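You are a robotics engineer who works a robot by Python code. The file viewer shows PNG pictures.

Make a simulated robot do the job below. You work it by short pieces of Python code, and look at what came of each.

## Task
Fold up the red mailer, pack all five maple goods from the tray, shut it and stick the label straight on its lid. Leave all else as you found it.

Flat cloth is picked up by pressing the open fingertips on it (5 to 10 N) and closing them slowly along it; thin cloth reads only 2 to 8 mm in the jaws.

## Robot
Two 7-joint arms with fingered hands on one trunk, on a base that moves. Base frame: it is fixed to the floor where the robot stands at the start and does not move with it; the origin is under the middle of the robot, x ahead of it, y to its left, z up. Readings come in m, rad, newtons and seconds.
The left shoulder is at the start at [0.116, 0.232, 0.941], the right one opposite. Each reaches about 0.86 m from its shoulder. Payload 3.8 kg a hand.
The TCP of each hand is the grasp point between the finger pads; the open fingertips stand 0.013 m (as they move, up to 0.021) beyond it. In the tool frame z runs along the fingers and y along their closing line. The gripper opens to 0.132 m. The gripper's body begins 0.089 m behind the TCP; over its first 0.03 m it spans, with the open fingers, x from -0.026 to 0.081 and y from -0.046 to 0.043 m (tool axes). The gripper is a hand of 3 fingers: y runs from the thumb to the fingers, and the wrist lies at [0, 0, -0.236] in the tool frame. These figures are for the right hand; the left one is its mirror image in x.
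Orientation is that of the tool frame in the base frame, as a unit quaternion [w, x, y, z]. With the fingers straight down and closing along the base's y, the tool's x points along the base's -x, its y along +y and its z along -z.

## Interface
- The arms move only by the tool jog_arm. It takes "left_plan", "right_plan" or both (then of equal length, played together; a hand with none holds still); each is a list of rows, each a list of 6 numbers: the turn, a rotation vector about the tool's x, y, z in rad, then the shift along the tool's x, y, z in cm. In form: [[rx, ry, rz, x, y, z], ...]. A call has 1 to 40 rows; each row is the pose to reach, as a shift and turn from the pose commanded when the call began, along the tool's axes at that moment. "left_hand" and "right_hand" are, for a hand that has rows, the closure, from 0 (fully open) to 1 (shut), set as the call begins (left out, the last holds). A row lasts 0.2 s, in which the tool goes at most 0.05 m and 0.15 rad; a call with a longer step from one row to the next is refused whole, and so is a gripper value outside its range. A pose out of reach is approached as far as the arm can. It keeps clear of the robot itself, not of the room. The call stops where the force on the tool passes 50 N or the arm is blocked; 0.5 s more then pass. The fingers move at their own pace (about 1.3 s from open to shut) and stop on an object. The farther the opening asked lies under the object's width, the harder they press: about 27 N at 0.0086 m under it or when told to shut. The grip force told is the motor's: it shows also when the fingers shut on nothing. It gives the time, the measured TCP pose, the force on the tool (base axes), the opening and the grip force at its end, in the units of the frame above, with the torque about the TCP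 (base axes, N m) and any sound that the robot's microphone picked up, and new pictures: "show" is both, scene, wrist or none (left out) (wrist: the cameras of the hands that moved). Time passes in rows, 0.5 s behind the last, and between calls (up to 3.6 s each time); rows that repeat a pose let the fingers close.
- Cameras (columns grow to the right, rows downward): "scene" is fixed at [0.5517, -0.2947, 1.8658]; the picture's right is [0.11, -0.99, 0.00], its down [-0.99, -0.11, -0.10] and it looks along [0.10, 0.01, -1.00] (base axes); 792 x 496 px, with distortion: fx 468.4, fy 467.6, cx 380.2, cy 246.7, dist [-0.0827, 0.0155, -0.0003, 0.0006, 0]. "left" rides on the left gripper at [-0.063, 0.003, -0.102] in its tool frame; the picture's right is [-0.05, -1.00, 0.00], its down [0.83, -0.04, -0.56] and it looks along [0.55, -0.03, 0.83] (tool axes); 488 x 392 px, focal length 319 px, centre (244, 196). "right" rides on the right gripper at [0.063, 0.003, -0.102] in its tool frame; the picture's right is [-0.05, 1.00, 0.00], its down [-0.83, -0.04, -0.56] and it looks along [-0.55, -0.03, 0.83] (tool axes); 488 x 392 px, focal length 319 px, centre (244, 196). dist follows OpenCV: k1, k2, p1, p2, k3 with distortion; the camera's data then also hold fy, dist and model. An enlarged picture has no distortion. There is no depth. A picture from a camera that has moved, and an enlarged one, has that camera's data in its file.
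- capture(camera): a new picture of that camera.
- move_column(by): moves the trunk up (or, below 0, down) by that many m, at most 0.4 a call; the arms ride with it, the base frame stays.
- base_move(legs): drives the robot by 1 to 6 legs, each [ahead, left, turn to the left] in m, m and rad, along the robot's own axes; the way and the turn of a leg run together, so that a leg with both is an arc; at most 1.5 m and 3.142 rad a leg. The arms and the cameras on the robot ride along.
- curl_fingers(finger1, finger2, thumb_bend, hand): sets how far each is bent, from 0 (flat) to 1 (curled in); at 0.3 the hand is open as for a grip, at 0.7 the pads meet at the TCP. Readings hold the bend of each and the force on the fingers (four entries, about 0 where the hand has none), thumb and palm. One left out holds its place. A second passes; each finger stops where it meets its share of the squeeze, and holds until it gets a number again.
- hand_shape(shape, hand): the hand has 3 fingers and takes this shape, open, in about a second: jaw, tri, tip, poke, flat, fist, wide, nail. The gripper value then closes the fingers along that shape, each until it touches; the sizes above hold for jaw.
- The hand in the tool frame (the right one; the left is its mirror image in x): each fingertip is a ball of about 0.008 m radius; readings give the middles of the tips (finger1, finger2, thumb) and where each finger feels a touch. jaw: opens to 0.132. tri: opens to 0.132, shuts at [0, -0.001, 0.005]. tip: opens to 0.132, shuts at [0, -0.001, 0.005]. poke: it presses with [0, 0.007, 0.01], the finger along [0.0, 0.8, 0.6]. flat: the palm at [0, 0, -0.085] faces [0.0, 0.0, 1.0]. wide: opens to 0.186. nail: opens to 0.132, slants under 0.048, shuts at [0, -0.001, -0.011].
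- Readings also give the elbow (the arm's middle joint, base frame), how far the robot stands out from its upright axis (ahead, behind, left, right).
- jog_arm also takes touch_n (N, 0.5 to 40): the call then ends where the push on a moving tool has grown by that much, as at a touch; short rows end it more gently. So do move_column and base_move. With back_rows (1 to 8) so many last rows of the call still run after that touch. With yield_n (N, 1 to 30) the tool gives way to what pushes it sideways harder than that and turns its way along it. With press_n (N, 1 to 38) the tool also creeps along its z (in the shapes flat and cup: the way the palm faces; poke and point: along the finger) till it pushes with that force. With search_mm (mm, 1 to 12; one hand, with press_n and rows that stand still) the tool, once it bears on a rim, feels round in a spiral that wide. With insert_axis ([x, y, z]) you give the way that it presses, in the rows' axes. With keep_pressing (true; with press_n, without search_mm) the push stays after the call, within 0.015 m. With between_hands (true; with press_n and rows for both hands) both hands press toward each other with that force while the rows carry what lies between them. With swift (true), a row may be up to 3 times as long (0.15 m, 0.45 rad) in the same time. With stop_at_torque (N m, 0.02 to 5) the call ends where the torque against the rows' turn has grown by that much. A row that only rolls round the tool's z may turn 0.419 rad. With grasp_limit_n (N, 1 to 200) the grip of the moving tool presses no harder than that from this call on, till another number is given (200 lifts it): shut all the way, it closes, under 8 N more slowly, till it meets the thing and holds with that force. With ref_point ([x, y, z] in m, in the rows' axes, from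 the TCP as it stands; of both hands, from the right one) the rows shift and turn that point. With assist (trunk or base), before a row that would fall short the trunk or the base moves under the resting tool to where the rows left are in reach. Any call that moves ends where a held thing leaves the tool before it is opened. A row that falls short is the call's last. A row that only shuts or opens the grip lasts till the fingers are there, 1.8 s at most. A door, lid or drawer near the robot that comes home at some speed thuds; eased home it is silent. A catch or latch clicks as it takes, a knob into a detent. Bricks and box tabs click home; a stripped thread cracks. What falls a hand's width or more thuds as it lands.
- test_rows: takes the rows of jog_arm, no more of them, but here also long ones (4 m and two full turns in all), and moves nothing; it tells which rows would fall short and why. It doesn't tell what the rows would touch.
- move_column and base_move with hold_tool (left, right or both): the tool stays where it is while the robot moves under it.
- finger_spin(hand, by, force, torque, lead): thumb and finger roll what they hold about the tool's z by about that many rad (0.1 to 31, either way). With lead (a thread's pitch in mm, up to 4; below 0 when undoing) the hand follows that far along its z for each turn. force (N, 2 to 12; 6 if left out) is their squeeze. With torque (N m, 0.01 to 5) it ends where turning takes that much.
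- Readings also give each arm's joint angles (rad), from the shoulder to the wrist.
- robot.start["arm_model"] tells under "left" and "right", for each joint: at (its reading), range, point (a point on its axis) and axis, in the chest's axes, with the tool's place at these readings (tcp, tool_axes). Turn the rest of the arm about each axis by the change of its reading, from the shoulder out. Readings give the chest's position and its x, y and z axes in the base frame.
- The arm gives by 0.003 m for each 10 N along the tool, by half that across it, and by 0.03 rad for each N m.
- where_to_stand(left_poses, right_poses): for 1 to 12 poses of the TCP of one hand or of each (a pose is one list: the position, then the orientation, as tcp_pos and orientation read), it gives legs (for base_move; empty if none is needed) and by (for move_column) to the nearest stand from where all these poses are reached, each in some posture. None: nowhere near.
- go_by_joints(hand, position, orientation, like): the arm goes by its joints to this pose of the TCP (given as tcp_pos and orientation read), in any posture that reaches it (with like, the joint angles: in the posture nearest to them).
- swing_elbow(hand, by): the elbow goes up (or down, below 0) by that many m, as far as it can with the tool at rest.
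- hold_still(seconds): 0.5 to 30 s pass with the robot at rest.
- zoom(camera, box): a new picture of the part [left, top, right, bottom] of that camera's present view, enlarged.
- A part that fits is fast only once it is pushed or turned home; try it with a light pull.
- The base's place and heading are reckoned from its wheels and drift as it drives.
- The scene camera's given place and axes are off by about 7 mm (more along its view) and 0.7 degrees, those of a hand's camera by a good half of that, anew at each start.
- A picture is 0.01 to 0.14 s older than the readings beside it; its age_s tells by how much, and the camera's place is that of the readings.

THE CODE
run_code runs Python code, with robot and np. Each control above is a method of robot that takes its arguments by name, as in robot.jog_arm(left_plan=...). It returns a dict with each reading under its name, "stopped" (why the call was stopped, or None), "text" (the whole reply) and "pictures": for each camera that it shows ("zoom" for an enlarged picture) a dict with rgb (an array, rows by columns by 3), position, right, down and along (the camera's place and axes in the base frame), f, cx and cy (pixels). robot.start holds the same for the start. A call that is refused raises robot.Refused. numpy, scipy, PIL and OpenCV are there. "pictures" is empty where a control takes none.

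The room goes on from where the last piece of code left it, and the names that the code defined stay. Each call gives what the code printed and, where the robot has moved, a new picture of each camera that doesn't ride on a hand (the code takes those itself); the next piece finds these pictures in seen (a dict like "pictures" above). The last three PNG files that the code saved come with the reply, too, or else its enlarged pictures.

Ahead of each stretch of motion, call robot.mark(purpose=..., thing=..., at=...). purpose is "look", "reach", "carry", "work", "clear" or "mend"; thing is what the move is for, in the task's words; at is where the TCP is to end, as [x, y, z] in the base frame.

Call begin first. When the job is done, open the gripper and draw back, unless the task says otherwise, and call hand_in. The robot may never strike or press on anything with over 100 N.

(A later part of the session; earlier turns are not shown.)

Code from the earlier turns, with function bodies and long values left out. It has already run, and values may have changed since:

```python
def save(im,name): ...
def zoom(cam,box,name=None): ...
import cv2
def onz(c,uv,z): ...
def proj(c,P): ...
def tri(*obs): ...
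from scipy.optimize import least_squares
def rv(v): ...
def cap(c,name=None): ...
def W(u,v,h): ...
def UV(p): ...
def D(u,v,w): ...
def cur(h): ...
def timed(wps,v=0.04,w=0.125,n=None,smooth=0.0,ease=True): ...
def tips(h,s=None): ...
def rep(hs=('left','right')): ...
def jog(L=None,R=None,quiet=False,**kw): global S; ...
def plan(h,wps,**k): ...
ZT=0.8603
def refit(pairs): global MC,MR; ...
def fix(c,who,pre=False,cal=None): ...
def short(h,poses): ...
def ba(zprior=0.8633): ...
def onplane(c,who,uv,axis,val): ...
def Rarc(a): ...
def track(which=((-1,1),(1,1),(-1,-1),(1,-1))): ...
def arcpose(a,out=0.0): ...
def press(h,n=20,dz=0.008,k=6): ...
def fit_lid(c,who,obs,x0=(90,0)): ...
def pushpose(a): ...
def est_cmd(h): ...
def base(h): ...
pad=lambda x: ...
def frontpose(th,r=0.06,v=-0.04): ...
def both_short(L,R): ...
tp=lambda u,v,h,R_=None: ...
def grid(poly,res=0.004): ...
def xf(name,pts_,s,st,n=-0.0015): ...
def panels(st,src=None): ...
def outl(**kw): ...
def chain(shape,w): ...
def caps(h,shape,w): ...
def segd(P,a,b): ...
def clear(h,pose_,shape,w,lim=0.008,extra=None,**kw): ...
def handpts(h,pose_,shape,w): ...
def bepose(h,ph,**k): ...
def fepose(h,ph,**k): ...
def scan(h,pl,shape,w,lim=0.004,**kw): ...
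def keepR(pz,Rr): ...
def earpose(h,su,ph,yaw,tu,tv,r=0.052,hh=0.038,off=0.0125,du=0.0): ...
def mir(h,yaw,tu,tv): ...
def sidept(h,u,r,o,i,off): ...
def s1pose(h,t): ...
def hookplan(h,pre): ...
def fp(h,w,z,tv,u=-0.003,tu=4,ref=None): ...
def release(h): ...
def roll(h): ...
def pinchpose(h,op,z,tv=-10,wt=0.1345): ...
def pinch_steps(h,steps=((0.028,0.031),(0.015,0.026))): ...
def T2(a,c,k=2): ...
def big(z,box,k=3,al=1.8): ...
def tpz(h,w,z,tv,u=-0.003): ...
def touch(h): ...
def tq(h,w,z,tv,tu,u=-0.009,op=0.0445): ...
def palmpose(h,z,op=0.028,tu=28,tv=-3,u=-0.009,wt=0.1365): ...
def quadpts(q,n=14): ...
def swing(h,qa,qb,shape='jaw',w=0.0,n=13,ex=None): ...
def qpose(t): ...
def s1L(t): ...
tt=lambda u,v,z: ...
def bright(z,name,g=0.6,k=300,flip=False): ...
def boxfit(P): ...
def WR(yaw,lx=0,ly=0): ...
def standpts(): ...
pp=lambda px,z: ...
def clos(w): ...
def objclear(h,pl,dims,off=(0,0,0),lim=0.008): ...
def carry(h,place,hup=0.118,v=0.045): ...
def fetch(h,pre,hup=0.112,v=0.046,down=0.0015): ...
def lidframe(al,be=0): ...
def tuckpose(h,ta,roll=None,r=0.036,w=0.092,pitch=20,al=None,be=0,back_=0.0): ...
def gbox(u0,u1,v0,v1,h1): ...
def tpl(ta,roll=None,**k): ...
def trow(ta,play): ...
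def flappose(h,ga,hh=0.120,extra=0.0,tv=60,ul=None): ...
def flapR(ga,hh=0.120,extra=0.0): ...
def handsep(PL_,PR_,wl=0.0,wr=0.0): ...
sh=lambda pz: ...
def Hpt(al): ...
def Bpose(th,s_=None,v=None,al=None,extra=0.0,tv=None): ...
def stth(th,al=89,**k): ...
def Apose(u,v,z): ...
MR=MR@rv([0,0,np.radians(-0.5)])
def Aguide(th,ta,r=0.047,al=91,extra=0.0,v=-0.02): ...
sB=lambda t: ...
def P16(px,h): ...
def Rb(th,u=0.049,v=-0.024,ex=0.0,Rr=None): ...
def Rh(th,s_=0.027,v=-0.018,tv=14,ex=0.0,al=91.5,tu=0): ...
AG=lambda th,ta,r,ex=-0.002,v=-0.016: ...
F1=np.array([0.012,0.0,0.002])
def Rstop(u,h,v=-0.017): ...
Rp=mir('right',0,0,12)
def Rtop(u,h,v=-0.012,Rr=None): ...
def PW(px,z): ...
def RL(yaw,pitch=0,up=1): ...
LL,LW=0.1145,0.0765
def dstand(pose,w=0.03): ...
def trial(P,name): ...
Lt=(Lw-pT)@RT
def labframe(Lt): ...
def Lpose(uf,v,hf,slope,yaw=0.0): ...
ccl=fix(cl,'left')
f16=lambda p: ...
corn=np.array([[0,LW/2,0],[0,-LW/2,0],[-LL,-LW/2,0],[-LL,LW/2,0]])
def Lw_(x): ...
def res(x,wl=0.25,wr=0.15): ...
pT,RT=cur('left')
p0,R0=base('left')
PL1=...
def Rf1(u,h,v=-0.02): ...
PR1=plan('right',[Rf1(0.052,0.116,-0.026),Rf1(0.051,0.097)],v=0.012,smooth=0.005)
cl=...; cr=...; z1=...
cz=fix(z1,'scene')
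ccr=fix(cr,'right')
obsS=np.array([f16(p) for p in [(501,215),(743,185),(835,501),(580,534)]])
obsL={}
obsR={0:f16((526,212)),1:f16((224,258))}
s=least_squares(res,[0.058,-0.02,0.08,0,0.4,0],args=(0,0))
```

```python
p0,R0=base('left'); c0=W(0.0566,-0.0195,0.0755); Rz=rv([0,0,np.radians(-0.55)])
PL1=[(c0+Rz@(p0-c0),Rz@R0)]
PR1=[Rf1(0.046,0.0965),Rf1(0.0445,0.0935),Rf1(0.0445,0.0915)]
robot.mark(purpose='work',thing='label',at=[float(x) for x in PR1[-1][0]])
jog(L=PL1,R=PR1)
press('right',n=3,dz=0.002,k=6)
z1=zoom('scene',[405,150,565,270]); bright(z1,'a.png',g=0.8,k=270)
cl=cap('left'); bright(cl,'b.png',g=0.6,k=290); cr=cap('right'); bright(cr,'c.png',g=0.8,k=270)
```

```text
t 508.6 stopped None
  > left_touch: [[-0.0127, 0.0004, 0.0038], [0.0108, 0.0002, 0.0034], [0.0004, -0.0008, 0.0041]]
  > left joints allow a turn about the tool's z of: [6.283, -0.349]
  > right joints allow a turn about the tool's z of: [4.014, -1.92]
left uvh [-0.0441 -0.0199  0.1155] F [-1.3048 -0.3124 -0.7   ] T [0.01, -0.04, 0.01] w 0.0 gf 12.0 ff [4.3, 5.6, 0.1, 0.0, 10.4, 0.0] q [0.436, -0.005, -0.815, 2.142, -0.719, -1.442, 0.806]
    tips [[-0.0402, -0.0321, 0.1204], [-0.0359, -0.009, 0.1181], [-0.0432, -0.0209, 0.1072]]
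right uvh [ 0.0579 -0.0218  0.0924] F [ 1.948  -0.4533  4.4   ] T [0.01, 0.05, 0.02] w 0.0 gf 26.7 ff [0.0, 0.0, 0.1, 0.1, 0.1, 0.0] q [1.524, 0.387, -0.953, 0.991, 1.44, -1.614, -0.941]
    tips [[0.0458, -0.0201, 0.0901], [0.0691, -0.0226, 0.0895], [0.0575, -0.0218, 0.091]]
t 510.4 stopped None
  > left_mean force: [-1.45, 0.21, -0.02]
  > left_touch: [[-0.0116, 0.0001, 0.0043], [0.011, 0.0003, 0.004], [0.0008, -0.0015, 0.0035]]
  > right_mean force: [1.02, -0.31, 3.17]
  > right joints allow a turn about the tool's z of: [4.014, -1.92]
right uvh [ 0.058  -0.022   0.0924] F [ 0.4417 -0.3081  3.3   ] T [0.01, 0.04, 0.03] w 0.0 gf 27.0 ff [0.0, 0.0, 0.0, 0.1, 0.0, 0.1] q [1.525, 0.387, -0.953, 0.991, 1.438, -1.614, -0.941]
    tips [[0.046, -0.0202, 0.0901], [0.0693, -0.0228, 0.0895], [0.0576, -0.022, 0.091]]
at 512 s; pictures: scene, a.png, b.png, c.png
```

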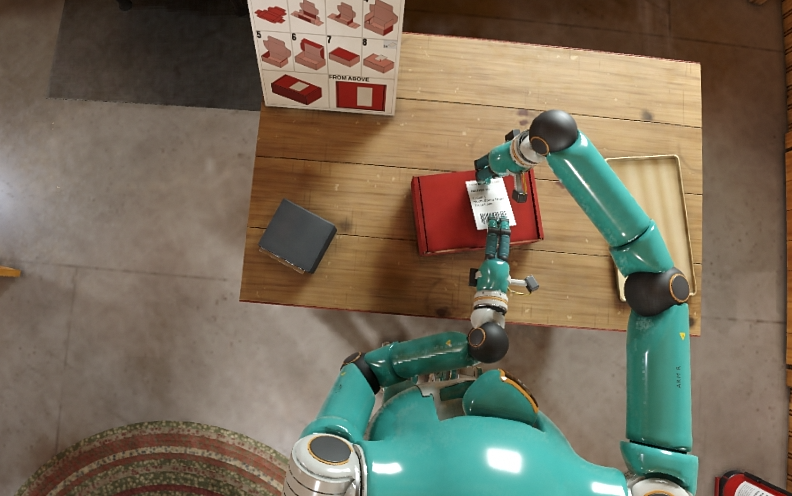

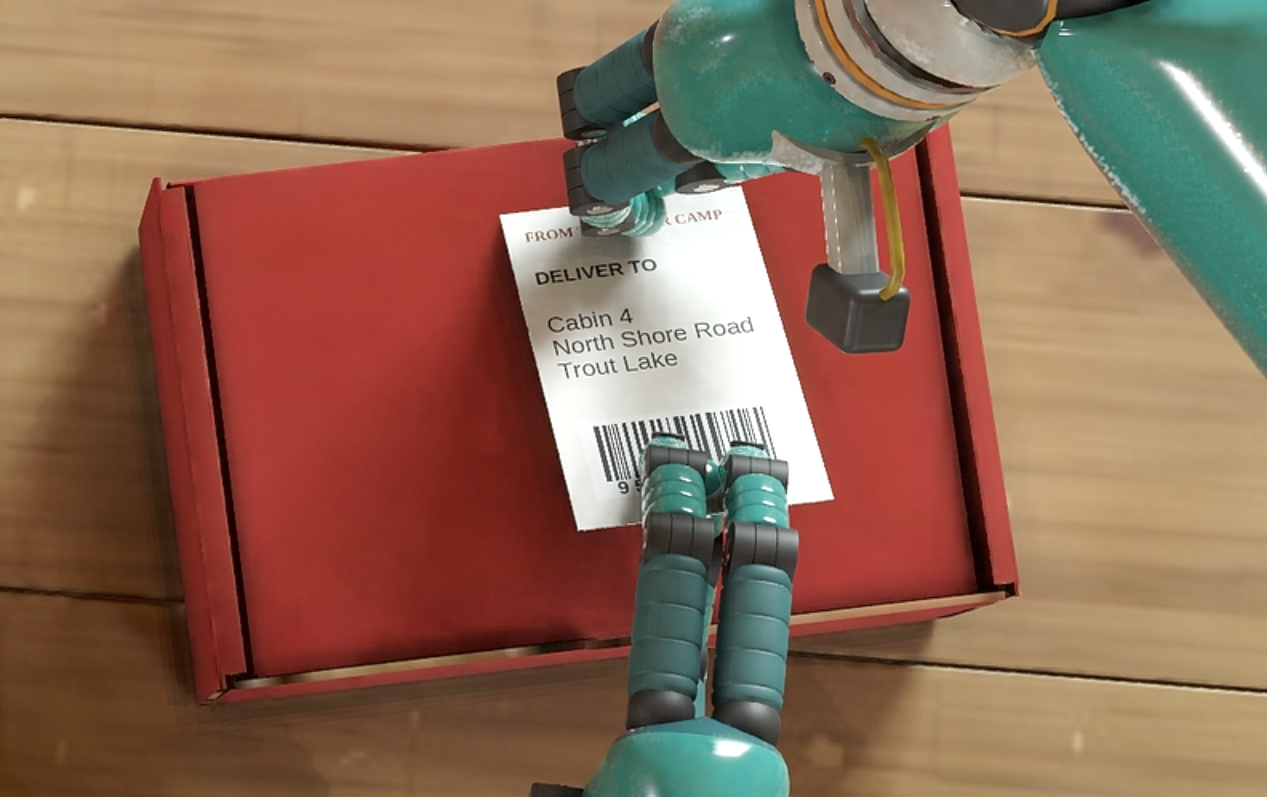

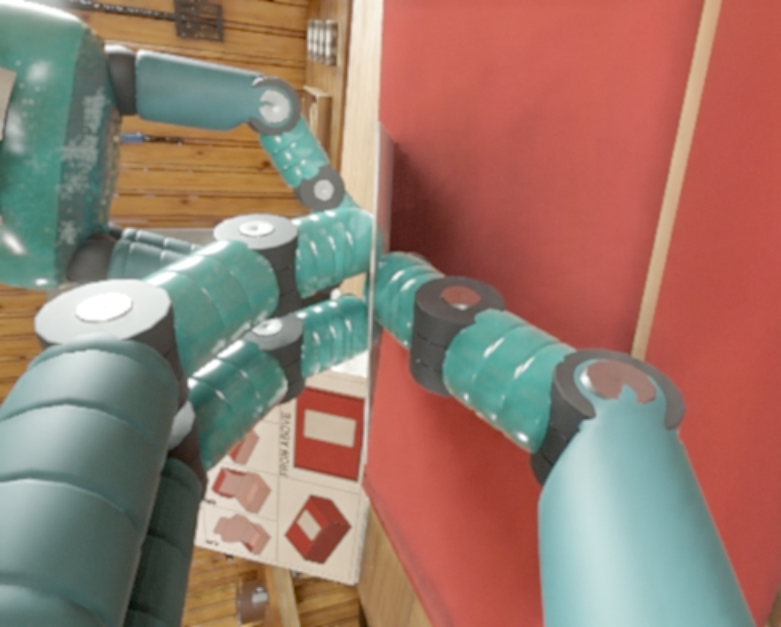

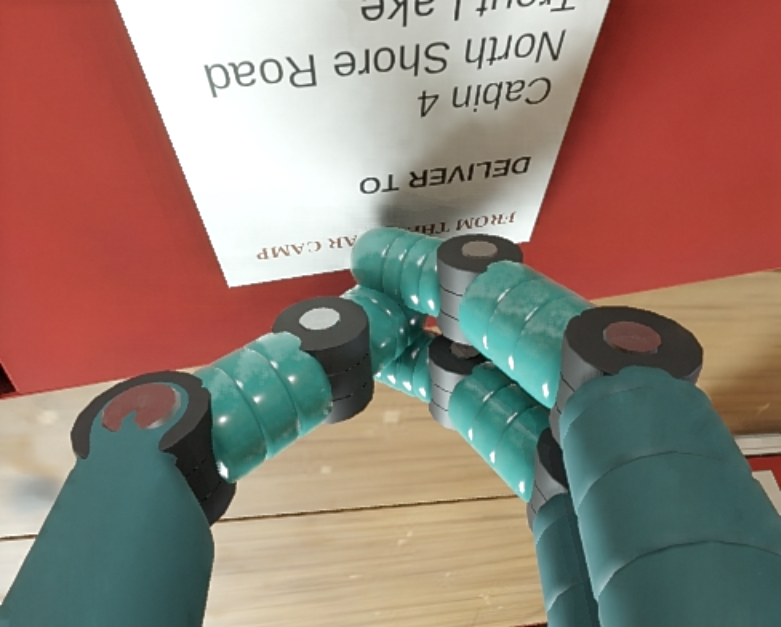

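```python
p0,R0=base('left')
PL1=[(p0,R0)]*2+[(p0+D(du,0,dh),R0) for du,dh in [(-0.003,0),(-0.007,-0.0005),(-0.011,-0.001),(-0.015,-0.002),(-0.019,-0.003),(-0.023,-0.004),(-0.027,-0.005),(-0.030,-0.006)]]
scan('left',PL1,'jaw',0.012,lim=0.004)
if not short('left',PL1):
    robot.mark(purpose='clear',thing='label',at=[float(x) for x in PL1[-1][0]])
    jog(L=PL1,left_hand=clos(0.012)); rep(('right',))
    z1=zoom('scene',[405,150,565,270]); bright(z1,'a.png',g=0.8,k=270)
    cl=cap('left'); bright(cl,'b.png',g=0.6,k=290); cr=cap('right'); bright(cr,'c.png',g=0.8,k=270)
```

```text
t 517.5 stopped None
  > left joints allow a turn about the tool's z of: [5.411, -0.349]
left uvh [-0.0727 -0.0207  0.1083] F [ 0.4778 -1.0352 -1.2   ] T [0.03, -0.03, 0.0] w 0.0122 gf 0.0 ff [0.0, 0.1, 0.0, 0.1, 0.0, 0.1] q [0.386, -0.009, -0.901, 2.169, -0.792, -1.47, 0.833]
    tips [[-0.0652, -0.0338, 0.121], [-0.0612, -0.0101, 0.119], [-0.074, -0.022, 0.0932]]
t 517.5 stopped None
  > left joints allow a turn about the tool's z of: [5.411, -0.349]
right uvh [ 0.058  -0.0232  0.0883] F [-0.4576 -0.2015  1.1   ] T [-0.01, 0.03, 0.01] w 0.0 gf 26.9 ff [0.0, 0.1, 0.0, 0.0, 0.0, 0.0] q [1.515, 0.386, -0.955, 0.991, 1.435, -1.609, -0.942]
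    tips [[0.0459, -0.0214, 0.086], [0.0692, -0.024, 0.0854], [0.0586, -0.0216, 0.0868]]
at 519 s; pictures: scene, a.png, b.png, c.png
```

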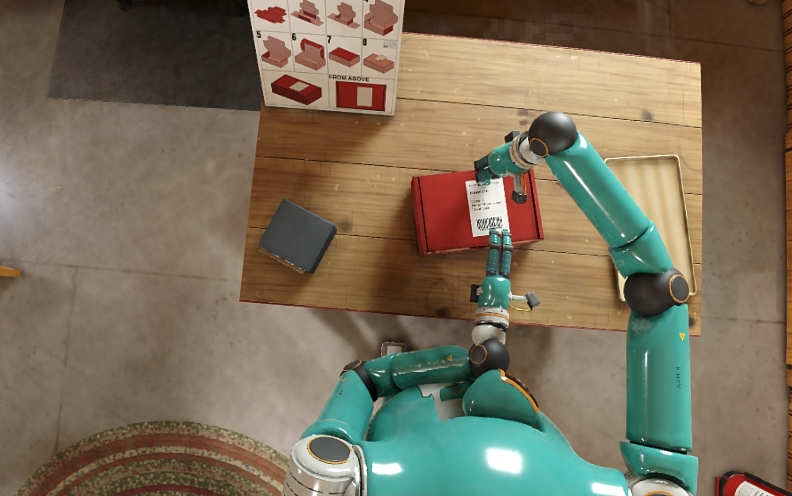

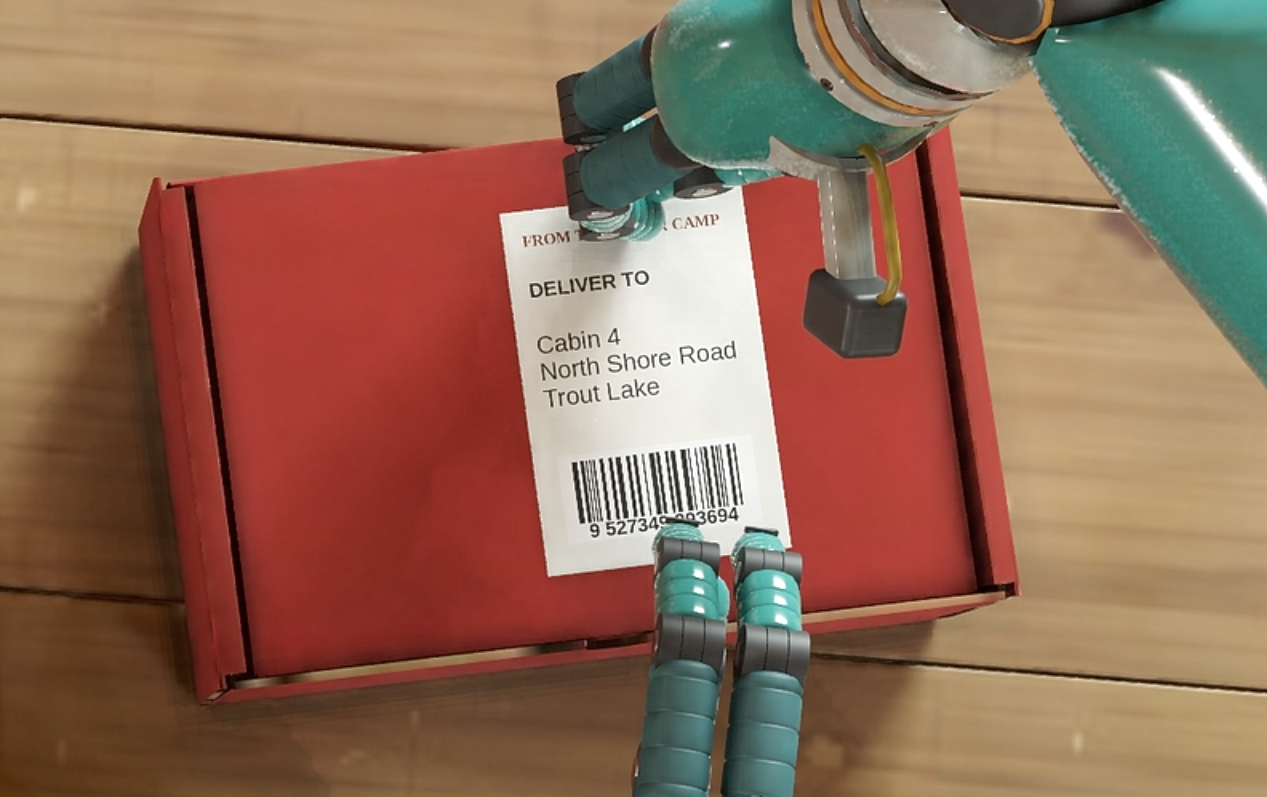

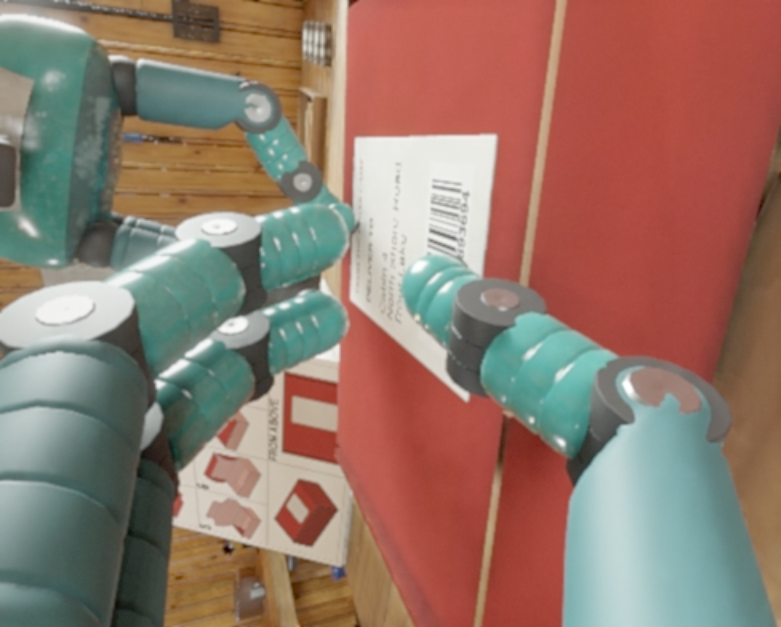

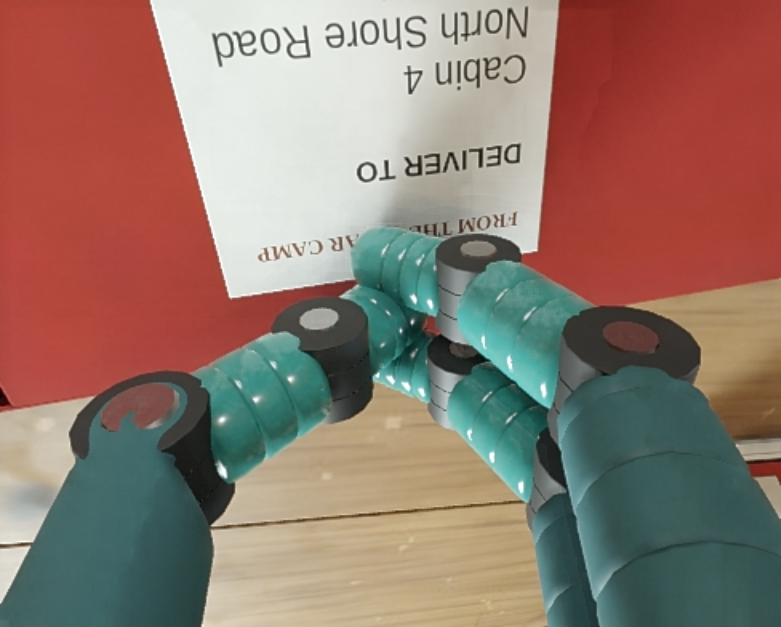

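```python
cz=fix(z1,'scene')
Lq=np.array([P16(p,h) for p,h in [((499,213),0.0755),((741,186),0.0755),((791,547),0.073),((547,577),0.073)]]); print(Lq.round(4)); print(boxfit(Lq[:,:2]))
p0,R0=base('left')
opts={'a':[(W(-0.06,0.0,0.118),RL(-14,20)),(W(-0.04,0.07,0.135),RL(-30,22)),(W(-0.03,0.22,0.16),RL(-38,22))],
      'b':[(W(-0.055,0.02,0.115),RL(-8,18)),(W(-0.02,0.10,0.135),RL(-18,20)),(W(0.0,0.22,0.16),RL(-30,20))],
      'c':[(W(-0.075,-0.01,0.11),RL(-22,20)),(W(-0.08,0.04,0.115),RL(-42,22)),(W(-0.09,0.2,0.14),RL(-50,20))],
      'd':[(W(-0.065,0.0,0.112),RL(-20,14)),(W(-0.05,0.06,0.125),RL(-36,12)),(W(-0.04,0.2,0.14),RL(-40,12))]}
for k,w_ in opts.items():
    P=plan('left',w_,v=0.04,smooth=0.01); trial(P,k); scan('left',P,'jaw',0.03,lim=0.003)
```

```text
[[ 0.0569  0.0196  0.0755]
 [ 0.0567 -0.0567  0.0755]
 [-0.0575 -0.0567  0.073 ]
 [-0.058   0.0197  0.073 ]]
{'c': array([-0.0005, -0.0185]), 'L': np.float64(0.1145318594408912), 'Wd': np.float64(0.07637667024141707), 'a': np.float64(0.03383276482518725)}
a 10 every row is in reach
 row 0 {'lid': (0.0023, 'thd')}
b 8 every row is in reach
 row 0 {'lid': (0.0018, 'thd')}
 row 1 {'lid': (0.0021, 'thm')}
c 11 every row is in reach
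 row 0 {'lid': (0.0013, 'thd'), 'tuck': (0.0025, 'thd')}
 row 1 {'lid': (0.0012, 'thd'), 'tuck': (0.0025, 'thd')}
 row 2 {'lid': (0.0012, 'thd'), 'tuck': (0.0025, 'thd')}
 row 3 {'lid': (0.0021, 'thd')}
d 10 every row is in reach
 row 0 {'lid': (0.0011, 'thd'), 'tuck': (0.0024, 'thd')}
 row 1 {'front': (0.0028, 'thd'), 'lid': (0.0009, 'thd'), 'tuck': (0.0022, 'thd')}
 row 2 {'front': (0.0011, 'thm'), 'lid': (0.0003, 'thd'), 'tuck': (0.0015, 'thd')}
 row 3 {'lid': (0.0, 'thm'), 'tuck': (0.0009, 'thm'), 'front': (0.0013, 'thm')}
 row 4 {'lid': (0.0024, 'thm')}
at 523 s; pictures: scene
```

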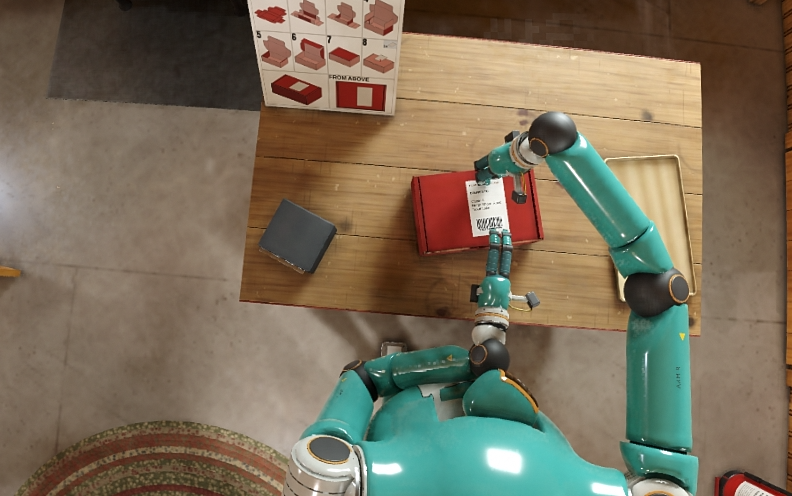

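```python
PL1=plan('left',[(W(-0.06,0.0,0.12),RL(-14,20)),(W(-0.04,0.07,0.14),RL(-30,22)),(W(-0.03,0.20,0.175),RL(-38,22))],v=0.04,smooth=0.01)
q1,Q1=cur('right'); q0,Q0=base('right')
PR1=[(q0,Q0)]*2+timed([(q0,Q0),Rtop(0.052,0.095,v=-0.02),Rtop(0.005,0.096,v=-0.018),Rtop(-0.005,0.0875,v=-0.018)],v=0.013,smooth=0.004)
print(len(PL1),len(PR1),handsep(PL1,PR1,wl=0.012)); print([dstand(p,0.012) for p in PL1[-3:]])
if not both_short(PL1,PR1):
    robot.mark(purpose='work',thing='label',at=[float(x) for x in PR1[-1][0]])
    jog(L=PL1,R=PR1)
    press('right',n=12,dz=0.005,k=6)
    z1=zoom('scene',[405,150,565,270]); bright(z1,'a.png',g=0.8,k=270)
    cr=cap('right'); bright(cr,'c.png',g=0.8,k=270)
```

```text
9 9 [0.068, 0.063, 0.06, 0.058, 0.06, 0.08, 0.11, 0.143, 0.161]
[(0.127, 'thp'), (0.106, 'thp'), (0.097, 'thp')]
TEST left hand would fall short: row 6, 7 (row 6: joint 4 at its end (1 is at the shoulder); short by 0.015 m and 0.017 rad; another posture of the arm reaches the last pose; with assist the robot looks for a place from which the rows are in reach)
left fingertips at the last pose, as now bent (base frame): [[0.683, -0.309, 1.045], [0.697, -0.29, 1.045], [0.68, -0.292, 1.019]]
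right fingertips at the last pose, as now bent (base frame): [[0.741, -0.501, 0.945], [0.765, -0.497, 0.945], [0.753, -0.498, 0.947]]
at 525 s; pictures: scene
```

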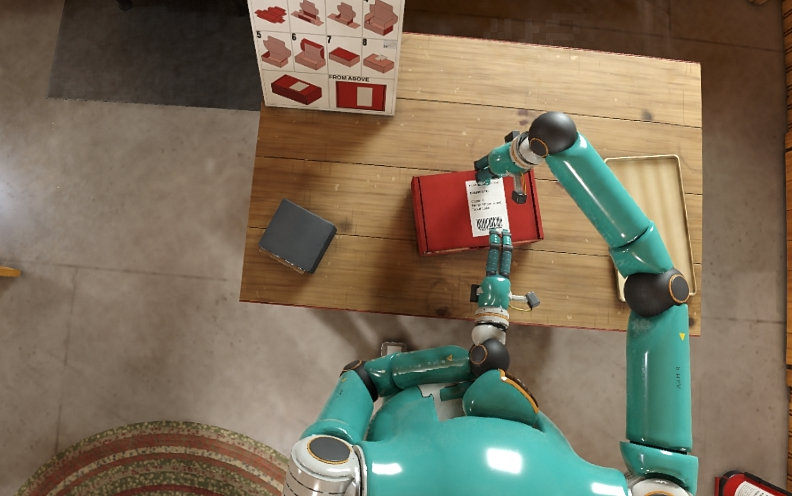

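```python
PL1=plan('left',[(W(-0.058,0.0,0.119),RL(-14,20)),(W(-0.03,0.07,0.137),RL(-30,21)),(W(-0.005,0.21,0.17),RL(-38,20))],v=0.04,smooth=0.01)
print(len(PL1),len(PR1),handsep(PL1,PR1,wl=0.012)); print([dstand(p,0.012) for p in PL1[-3:]])
if not both_short(PL1,PR1):
    robot.mark(purpose='work',thing='label',at=[float(x) for x in PR1[-1][0]])
    jog(L=PL1,R=PR1)
    press('right',n=12,dz=0.005,k=6)
    z1=zoom('scene',[405,150,565,270]); bright(z1,'a.png',g=0.8,k=270)
    cr=cap('right'); bright(cr,'c.png',g=0.8,k=270)
```

```text
9 9 [0.068, 0.062, 0.059, 0.053, 0.055, 0.081, 0.114, 0.15, 0.169]
[(0.11, 'palm'), (0.086, 'thp'), (0.078, 'thp')]
t 529.5 stopped None
  > left joints allow a turn about the tool's z of: [5.061, -3.665]
  > right joints allow a turn about the tool's z of: [3.84, -2.269]
left uvh [-0.0025  0.2064  0.1662] F [ 0.1495 -0.2401  0.2   ] T [-0.02, 0.04, 0.0] w 0.0122 gf 0.1 ff [0.0, 0.1, 0.0, 0.0, 0.1, 0.0] q [0.096, 1.164, -0.014, 2.375, 1.019, -0.611, 0.218]
    tips [[-0.005, 0.1905, 0.1776], [0.0124, 0.2072, 0.1778], [-0.0034, 0.2073, 0.151]]
right uvh [-0.0065 -0.0195  0.0868] F [ 0.5776  0.2763 -0.3   ] T [-0.01, -0.03, -0.01] w 0.0 gf 27.3 ff [0.1, 0.1, 0.0, 0.1, 0.1, 0.0] q [1.395, 0.524, -0.93, 1.415, 1.429, -1.63, -0.714]
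    tips [[-0.0185, -0.0178, 0.0844], [0.0048, -0.0202, 0.084], [-0.0059, -0.0179, 0.0853]]
t 531.3 stopped None
  > left_mean force: [-0.23, -0.03, 0.13]
  > right_mean force: [-1.25, 0.22, 14.33]
  > right joints allow a turn about the tool's z of: [3.84, -2.269]
right uvh [-0.0043 -0.0176  0.0861] F [-1.3636  0.3173 11.4   ] T [0.02, -0.11, 0.02] w 0.0 gf 27.2 ff [0.0, 0.0, 0.0, 0.1, 0.0, 0.1] q [1.388, 0.524, -0.93, 1.419, 1.421, -1.621, -0.716]
    tips [[-0.0162, -0.0173, 0.0827], [0.0071, -0.0195, 0.0836], [-0.0037, -0.0161, 0.0846]]
at 533 s; pictures: scene, a.png, c.png
```

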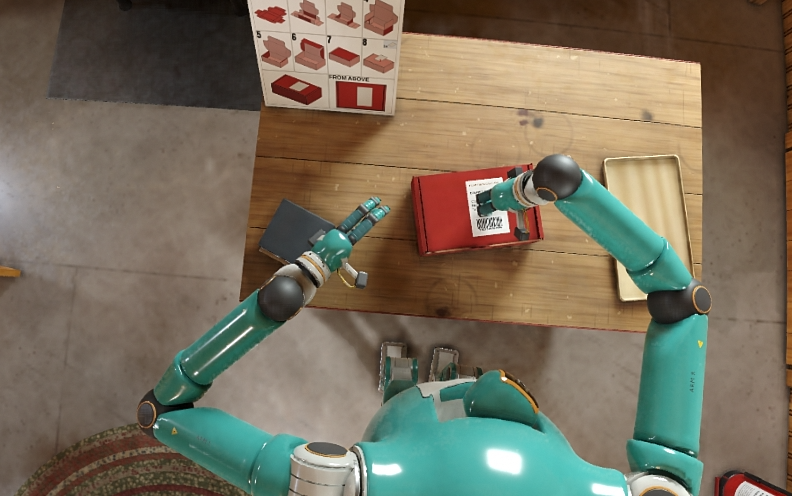

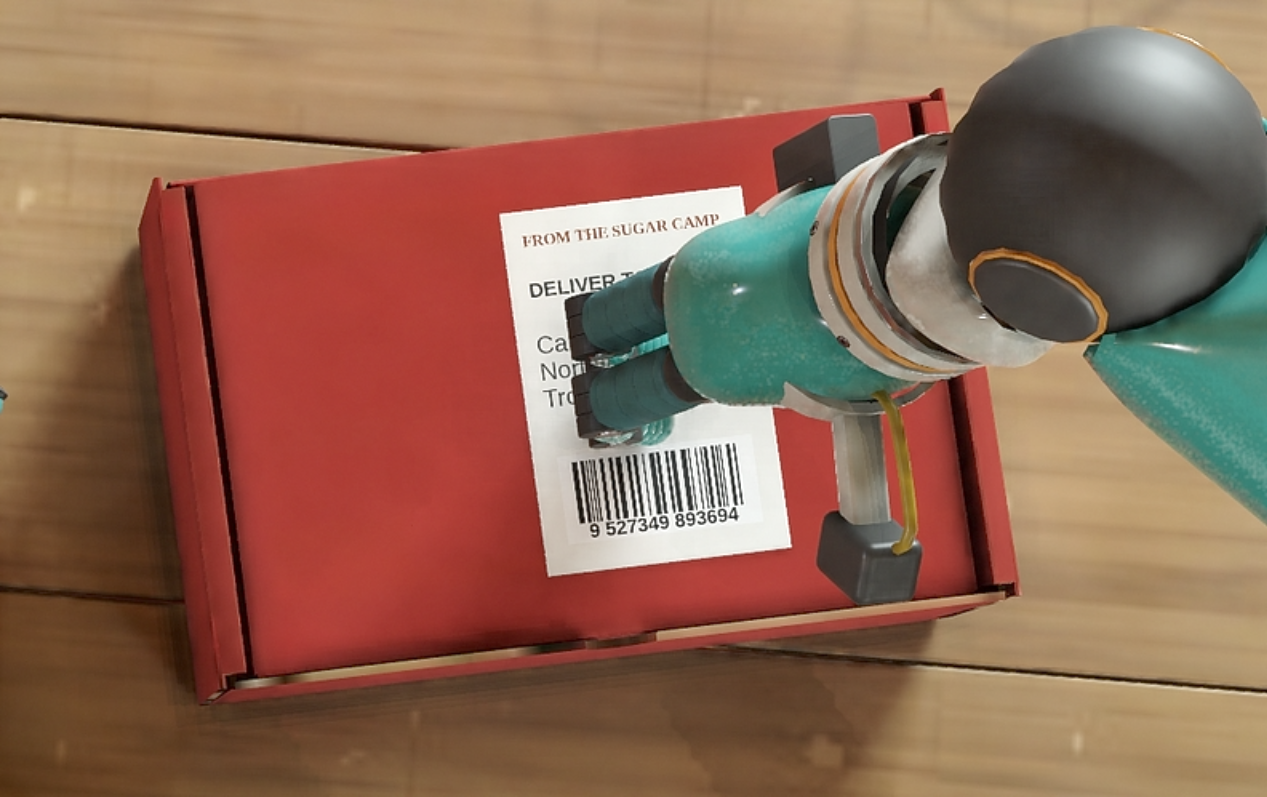

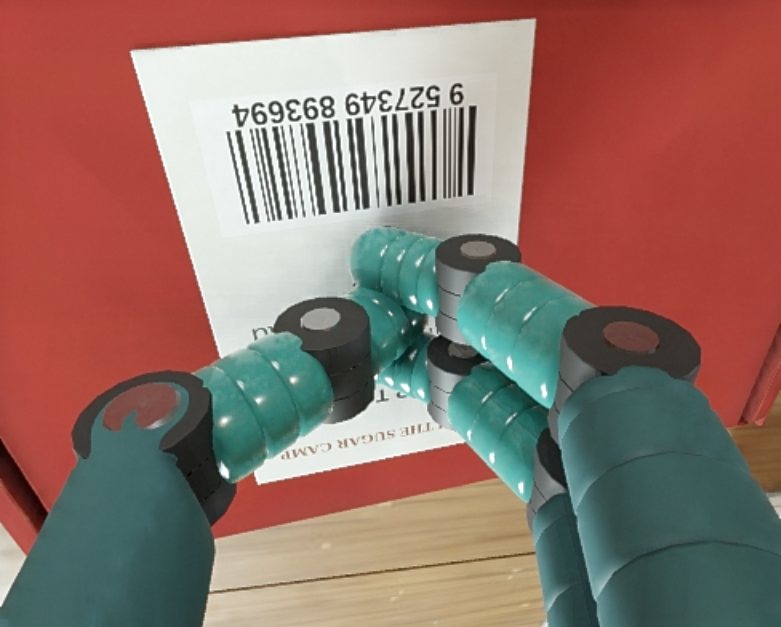

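```python
q0,Q0=base('right'); b0=UV(q0); print(b0)
ax=[float(x) for x in Q0.T@np.array([0,0,-1.])]
def wp(u,v,h0): return (W(u,v,h0+0.024*(u-b0[0])),Q0)
h0=UV(cur('right')[0])[2]-0.0014
PR1=[wp(b0[0],b0[1],h0)]+[wp(u,b0[1],h0) for u in (-0.012,-0.023,-0.034,-0.040)]
if not short('right',PR1):
    robot.mark(purpose='work',thing='label',at=[float(x) for x in PR1[-1][0]])
    jog(R=PR1,press_n=6,insert_axis=ax,keep_pressing=True)
    z1=zoom('scene',[405,150,565,270]); bright(z1,'a.png',g=0.8,k=270)
```

```text
[-0.0041 -0.0173  0.0819]
t 536.2 stopped None
  > right joints allow a turn about the tool's z of: [3.665, -2.269]
right uvh [-0.0393 -0.0188  0.0848] F [ 2.1948 -0.7161  5.6   ] T [-0.01, -0.1, 0.01] w 0.0 gf 27.2 ff [0.0, 0.0, 0.0, 0.0, 0.0, 0.0] q [1.337, 0.581, -0.92, 1.602, 1.419, -1.635, -0.611]
    tips [[-0.0511, -0.0185, 0.0814], [-0.0278, -0.0208, 0.0824], [-0.0387, -0.0173, 0.0833]]
at 536 s; pictures: scene, a.png
```

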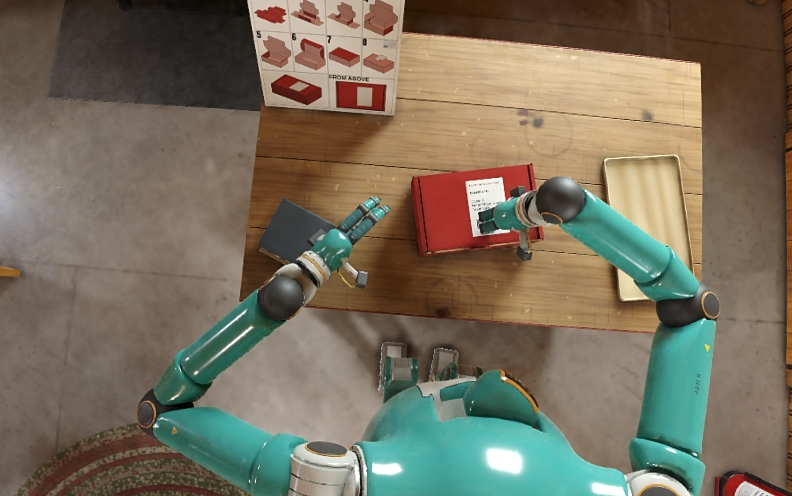

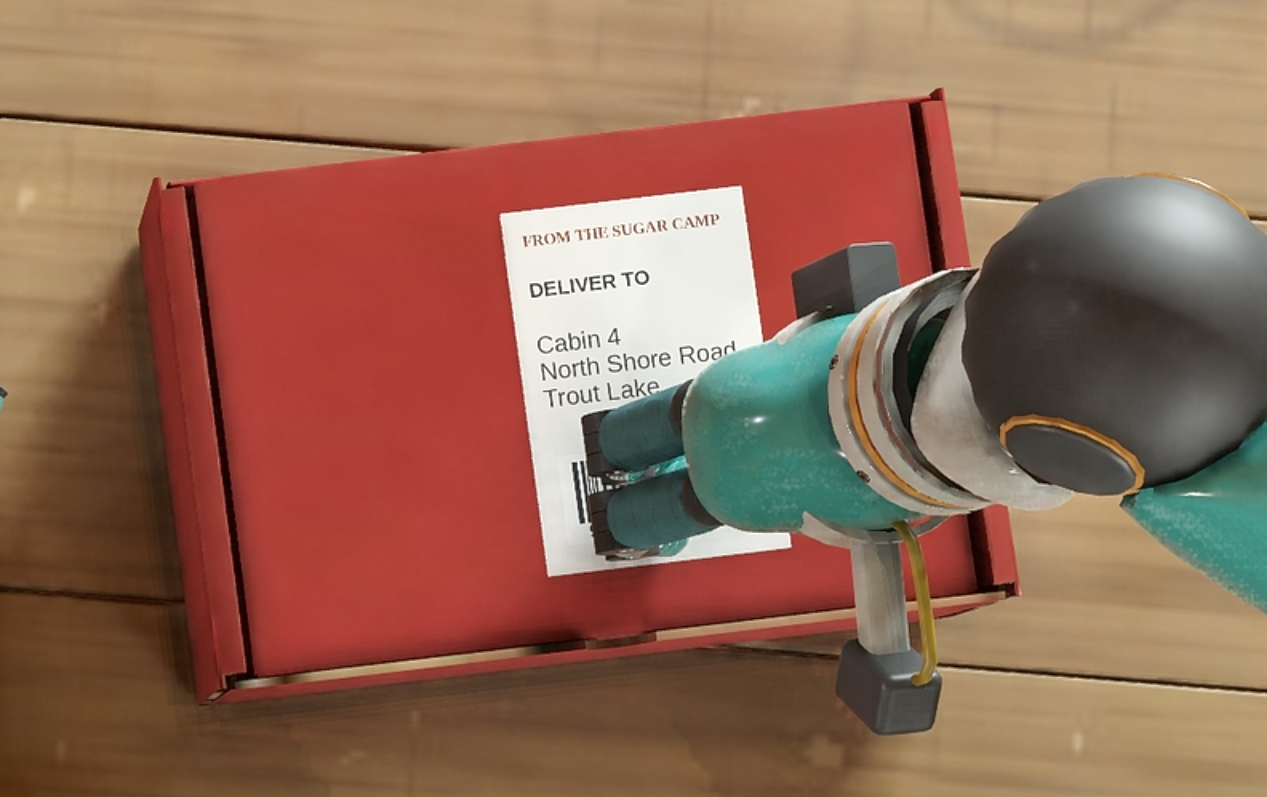

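```python
q0,Q0=base('right'); b0=UV(q0); h0=b0[2]; print(b0)
PR1=timed([(q0,Q0)]+[wp(u,v,h0) for u,v in [(-0.04,0.009),(0.032,0.009),(0.032,-0.044),(-0.04,-0.044)]],v=0.014,smooth=0.004); print(len(PR1))
if not short('right',PR1):
    robot.mark(purpose='work',thing='label',at=[float(x) for x in PR1[-1][0]])
    jog(R=PR1,press_n=6,insert_axis=ax)
    z1=zoom('scene',[405,150,565,270]); bright(z1,'a.png',g=0.8,k=270)
```

```text
[-0.0396 -0.0185  0.0831]
17
t 542.4 stopped None
  > right joints allow a turn about the tool's z of: [3.665, -2.269]
right uvh [-0.0411 -0.045   0.0847] F [0.8245 0.0135 4.3   ] T [0.01, -0.07, 0.01] w 0.0 gf 26.7 ff [0.0, 0.1, 0.0, 0.1, 0.0, 0.0] q [1.304, 0.63, -0.885, 1.62, 1.424, -1.655, -0.653]
    tips [[-0.0529, -0.0431, 0.0822], [-0.0296, -0.0461, 0.082], [-0.0404, -0.0434, 0.0832]]
at 543 s; pictures: scene, a.png
```

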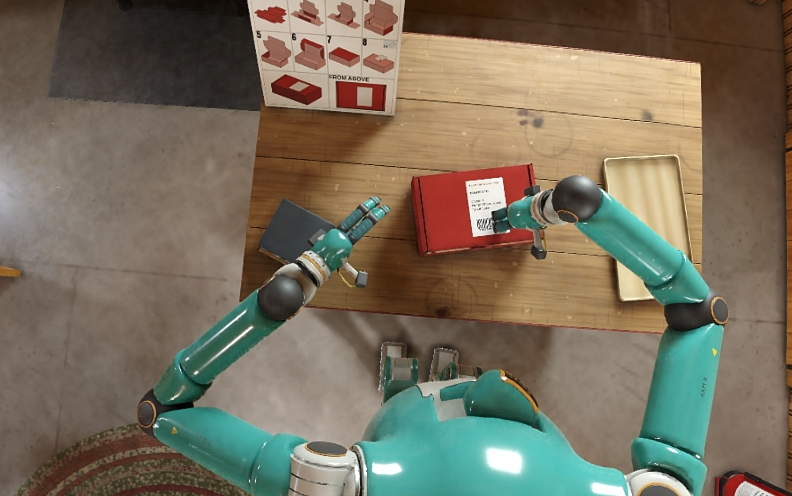

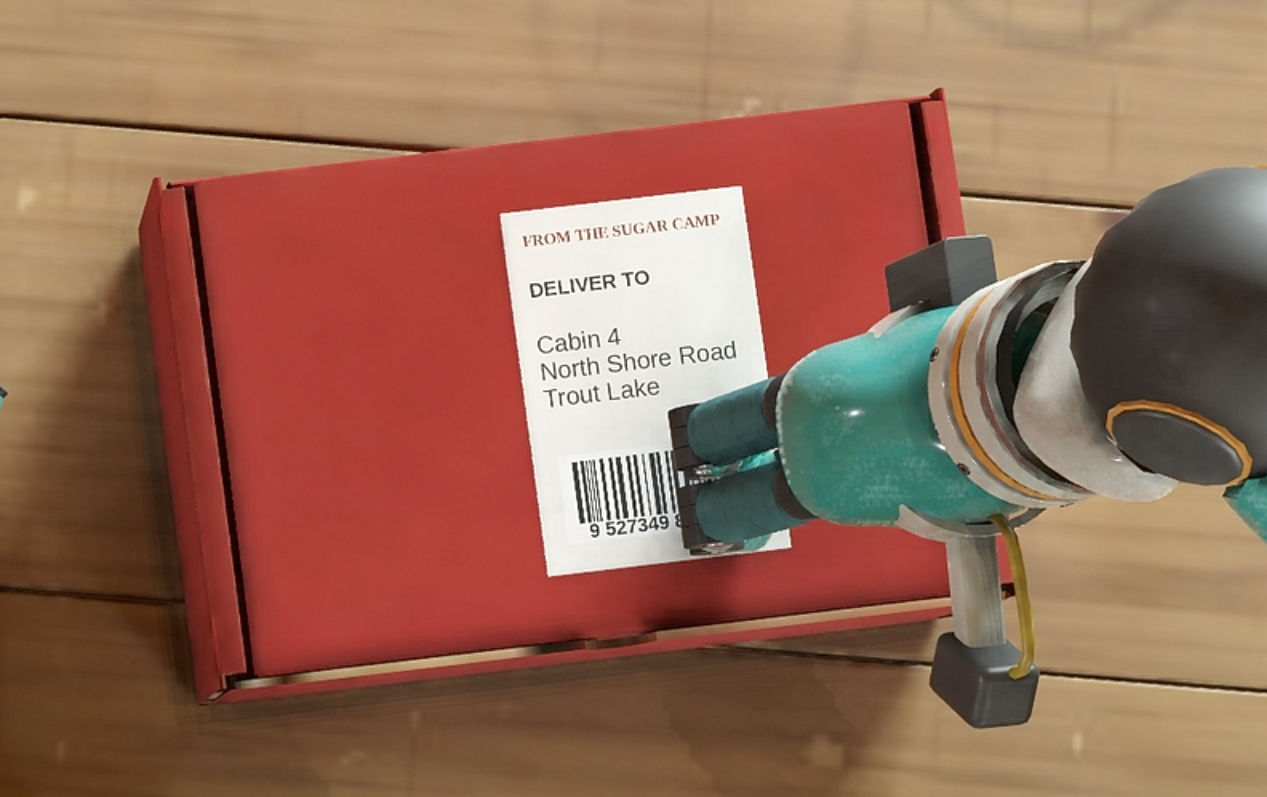

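```python
q1,Q1=cur('right')
PR1=plan('right',[(q1+[0,0,0.04],Q1),(W(-0.09,-0.15,0.18),mir('right',0,8,18)),(W(-0.15,-0.24,0.20),mir('right',0,15,22))],v=0.04,smooth=0.015)
PL1=plan('left',[(W(-0.025,0.30,0.225),RL(-38,18))],v=0.03)
scan('right',PR1[2:],'jaw',0.132,lim=0.004); print([dstand(p,0.132) for p in PL1])
if not both_short(PL1,PR1):
    robot.mark(purpose='clear',thing='red mailer',at=[float(x) for x in PR1[-1][0]])
    jog(L=PL1,R=PR1,left_hand=0,right_hand=0,grasp_limit_n=200)
    z1=zoom('scene',[405,150,565,270]); bright(z1,'a.png',g=0.8,k=270)
    cl=cap('left'); bright(cl,'b.png',g=0.7,k=280); cr=cap('right'); bright(cr,'c.png',g=0.8,k=270)
```

```text
[(0.054, 'thm'), (0.052, 'thd'), (0.055, 'thd'), (0.064, 'thd'), (0.07, 'thd')]
t 547.0 stopped None
  > left joints allow a turn about the tool's z of: [2.618, -4.189]
  > right joints allow a turn about the tool's z of: [4.014, -2.094]
left uvh [-0.0238  0.2999  0.2233] F [ 0.0067 -0.4123  0.7   ] T [0.0, 0.03, 0.02] w 0.1316 gf 0.1 ff [0.0, 0.0, 0.1, 0.0, 0.0, 0.0] q [-0.379, 1.281, 0.553, 2.339, 1.728, -0.518, -0.3]
    tips [[-0.0152, 0.27, 0.2923], [0.0038, 0.2854, 0.2919], [-0.0367, 0.315, 0.1509]]
right uvh [-0.1526 -0.2375  0.1997] F [ 0.3896 -0.0907 -0.5   ] T [0.0, -0.02, -0.02] w 0.1314 gf 0.0 ff [0.1, 0.0, 0.0, 0.0, 0.0, 0.0] q [0.827, 1.354, -0.262, 2.059, 1.815, -1.545, -0.934]
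    tips [[-0.167, -0.166, 0.2204], [-0.1437, -0.1676, 0.2252], [-0.1482, -0.3045, 0.1684]]
at 547 s; pictures: scene, a.png, b.png, c.png
```

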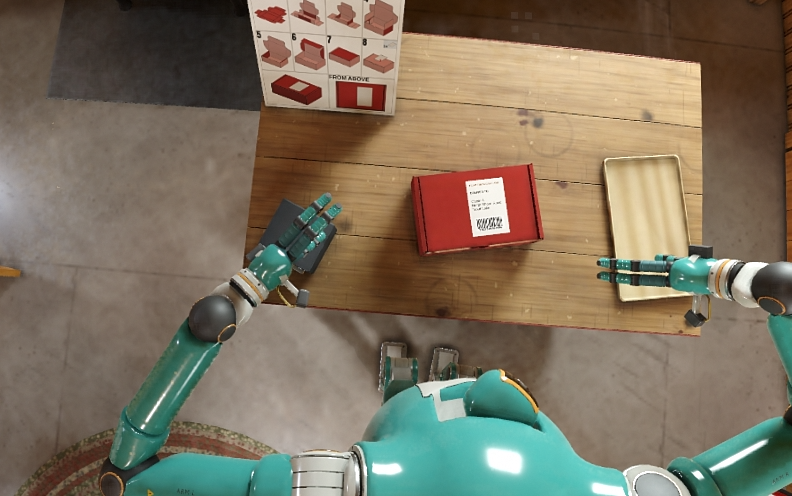

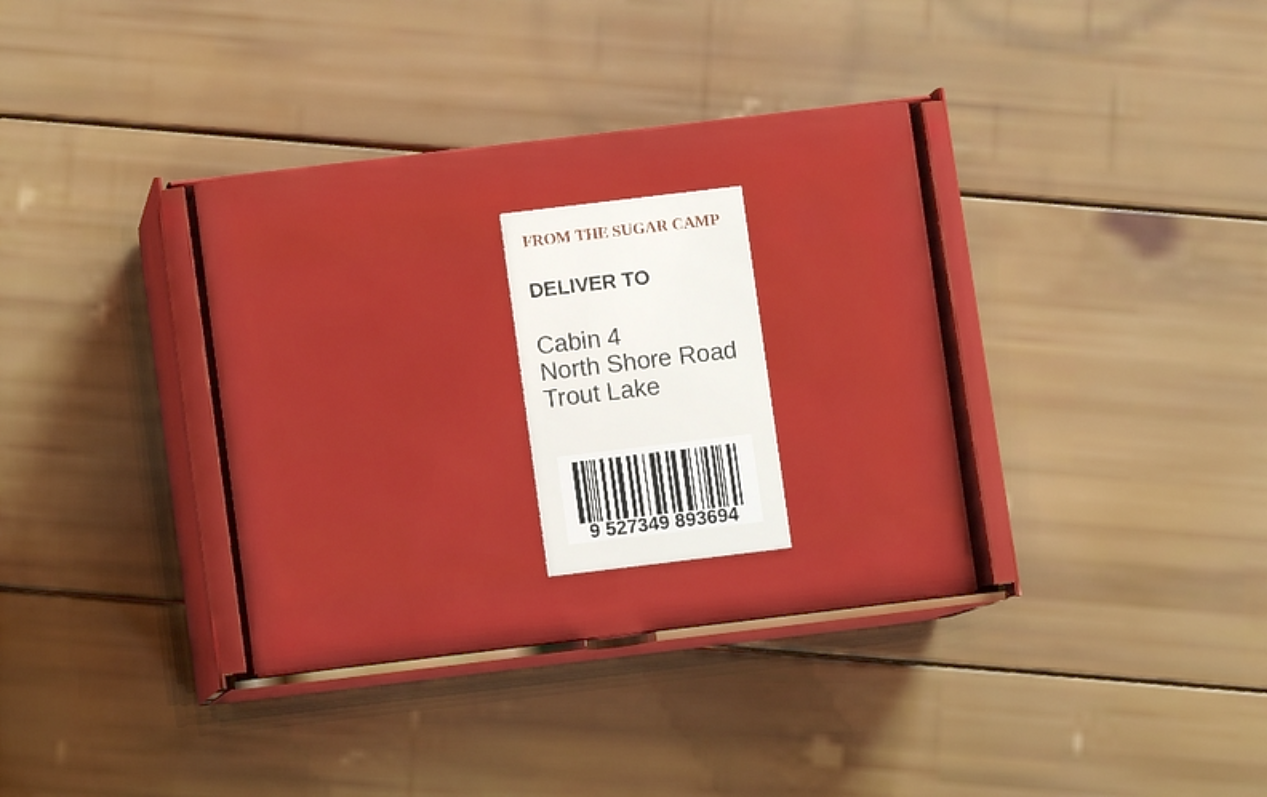

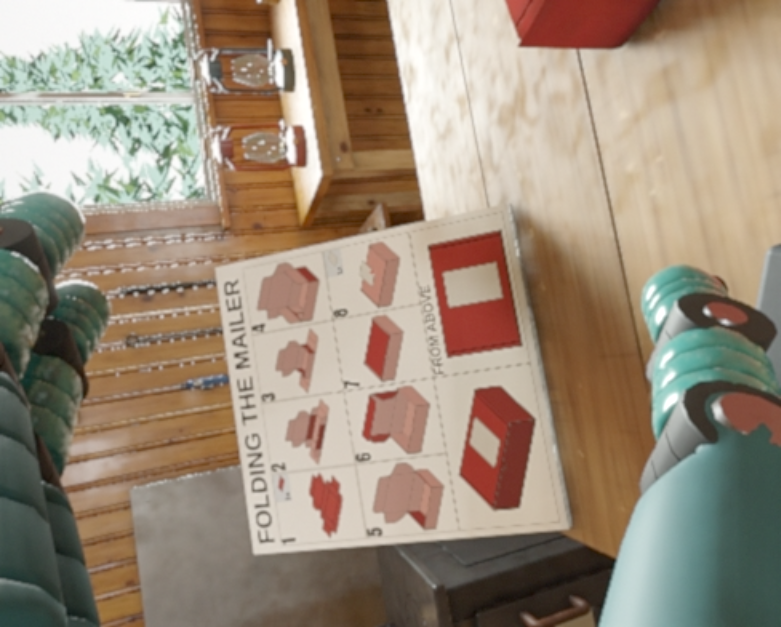

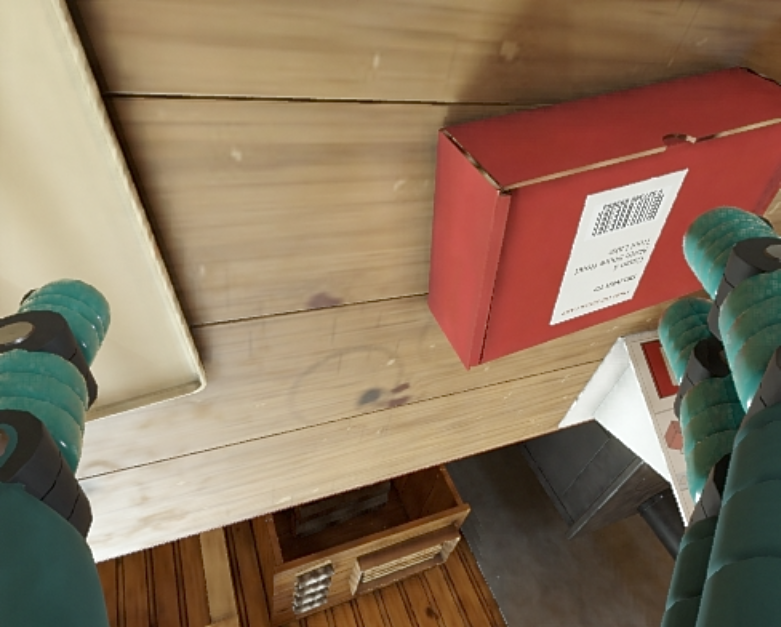

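```python
S=robot.hold_still(seconds=5)
z2=zoom('scene',[405,150,565,270])
g1=cv2.GaussianBlur(cv2.cvtColor(z1['rgb'],cv2.COLOR_RGB2GRAY),(5,5),0).astype(float); g2=cv2.GaussianBlur(cv2.cvtColor(z2['rgb'],cv2.COLOR_RGB2GRAY),(5,5),0).astype(float)
print('change',np.abs(g1-g2).max(),np.abs(g1-g2).mean())
a=robot.start['pictures']['scene']['rgb']; b=cap('scene')['rgb']
save(cv2.resize(np.vstack([a[:345,220:740],b[:345,220:740]]),None,fx=1.7,fy=1.7,interpolation=cv2.INTER_CUBIC),'a.png')
zr=zoom('right',[250,30,488,240]); bright(zr,'b.png',g=0.7,k=280)
```

```text
change 8.0 0.8944946452476573
at 552 s; pictures: scene, a.png, b.png
```

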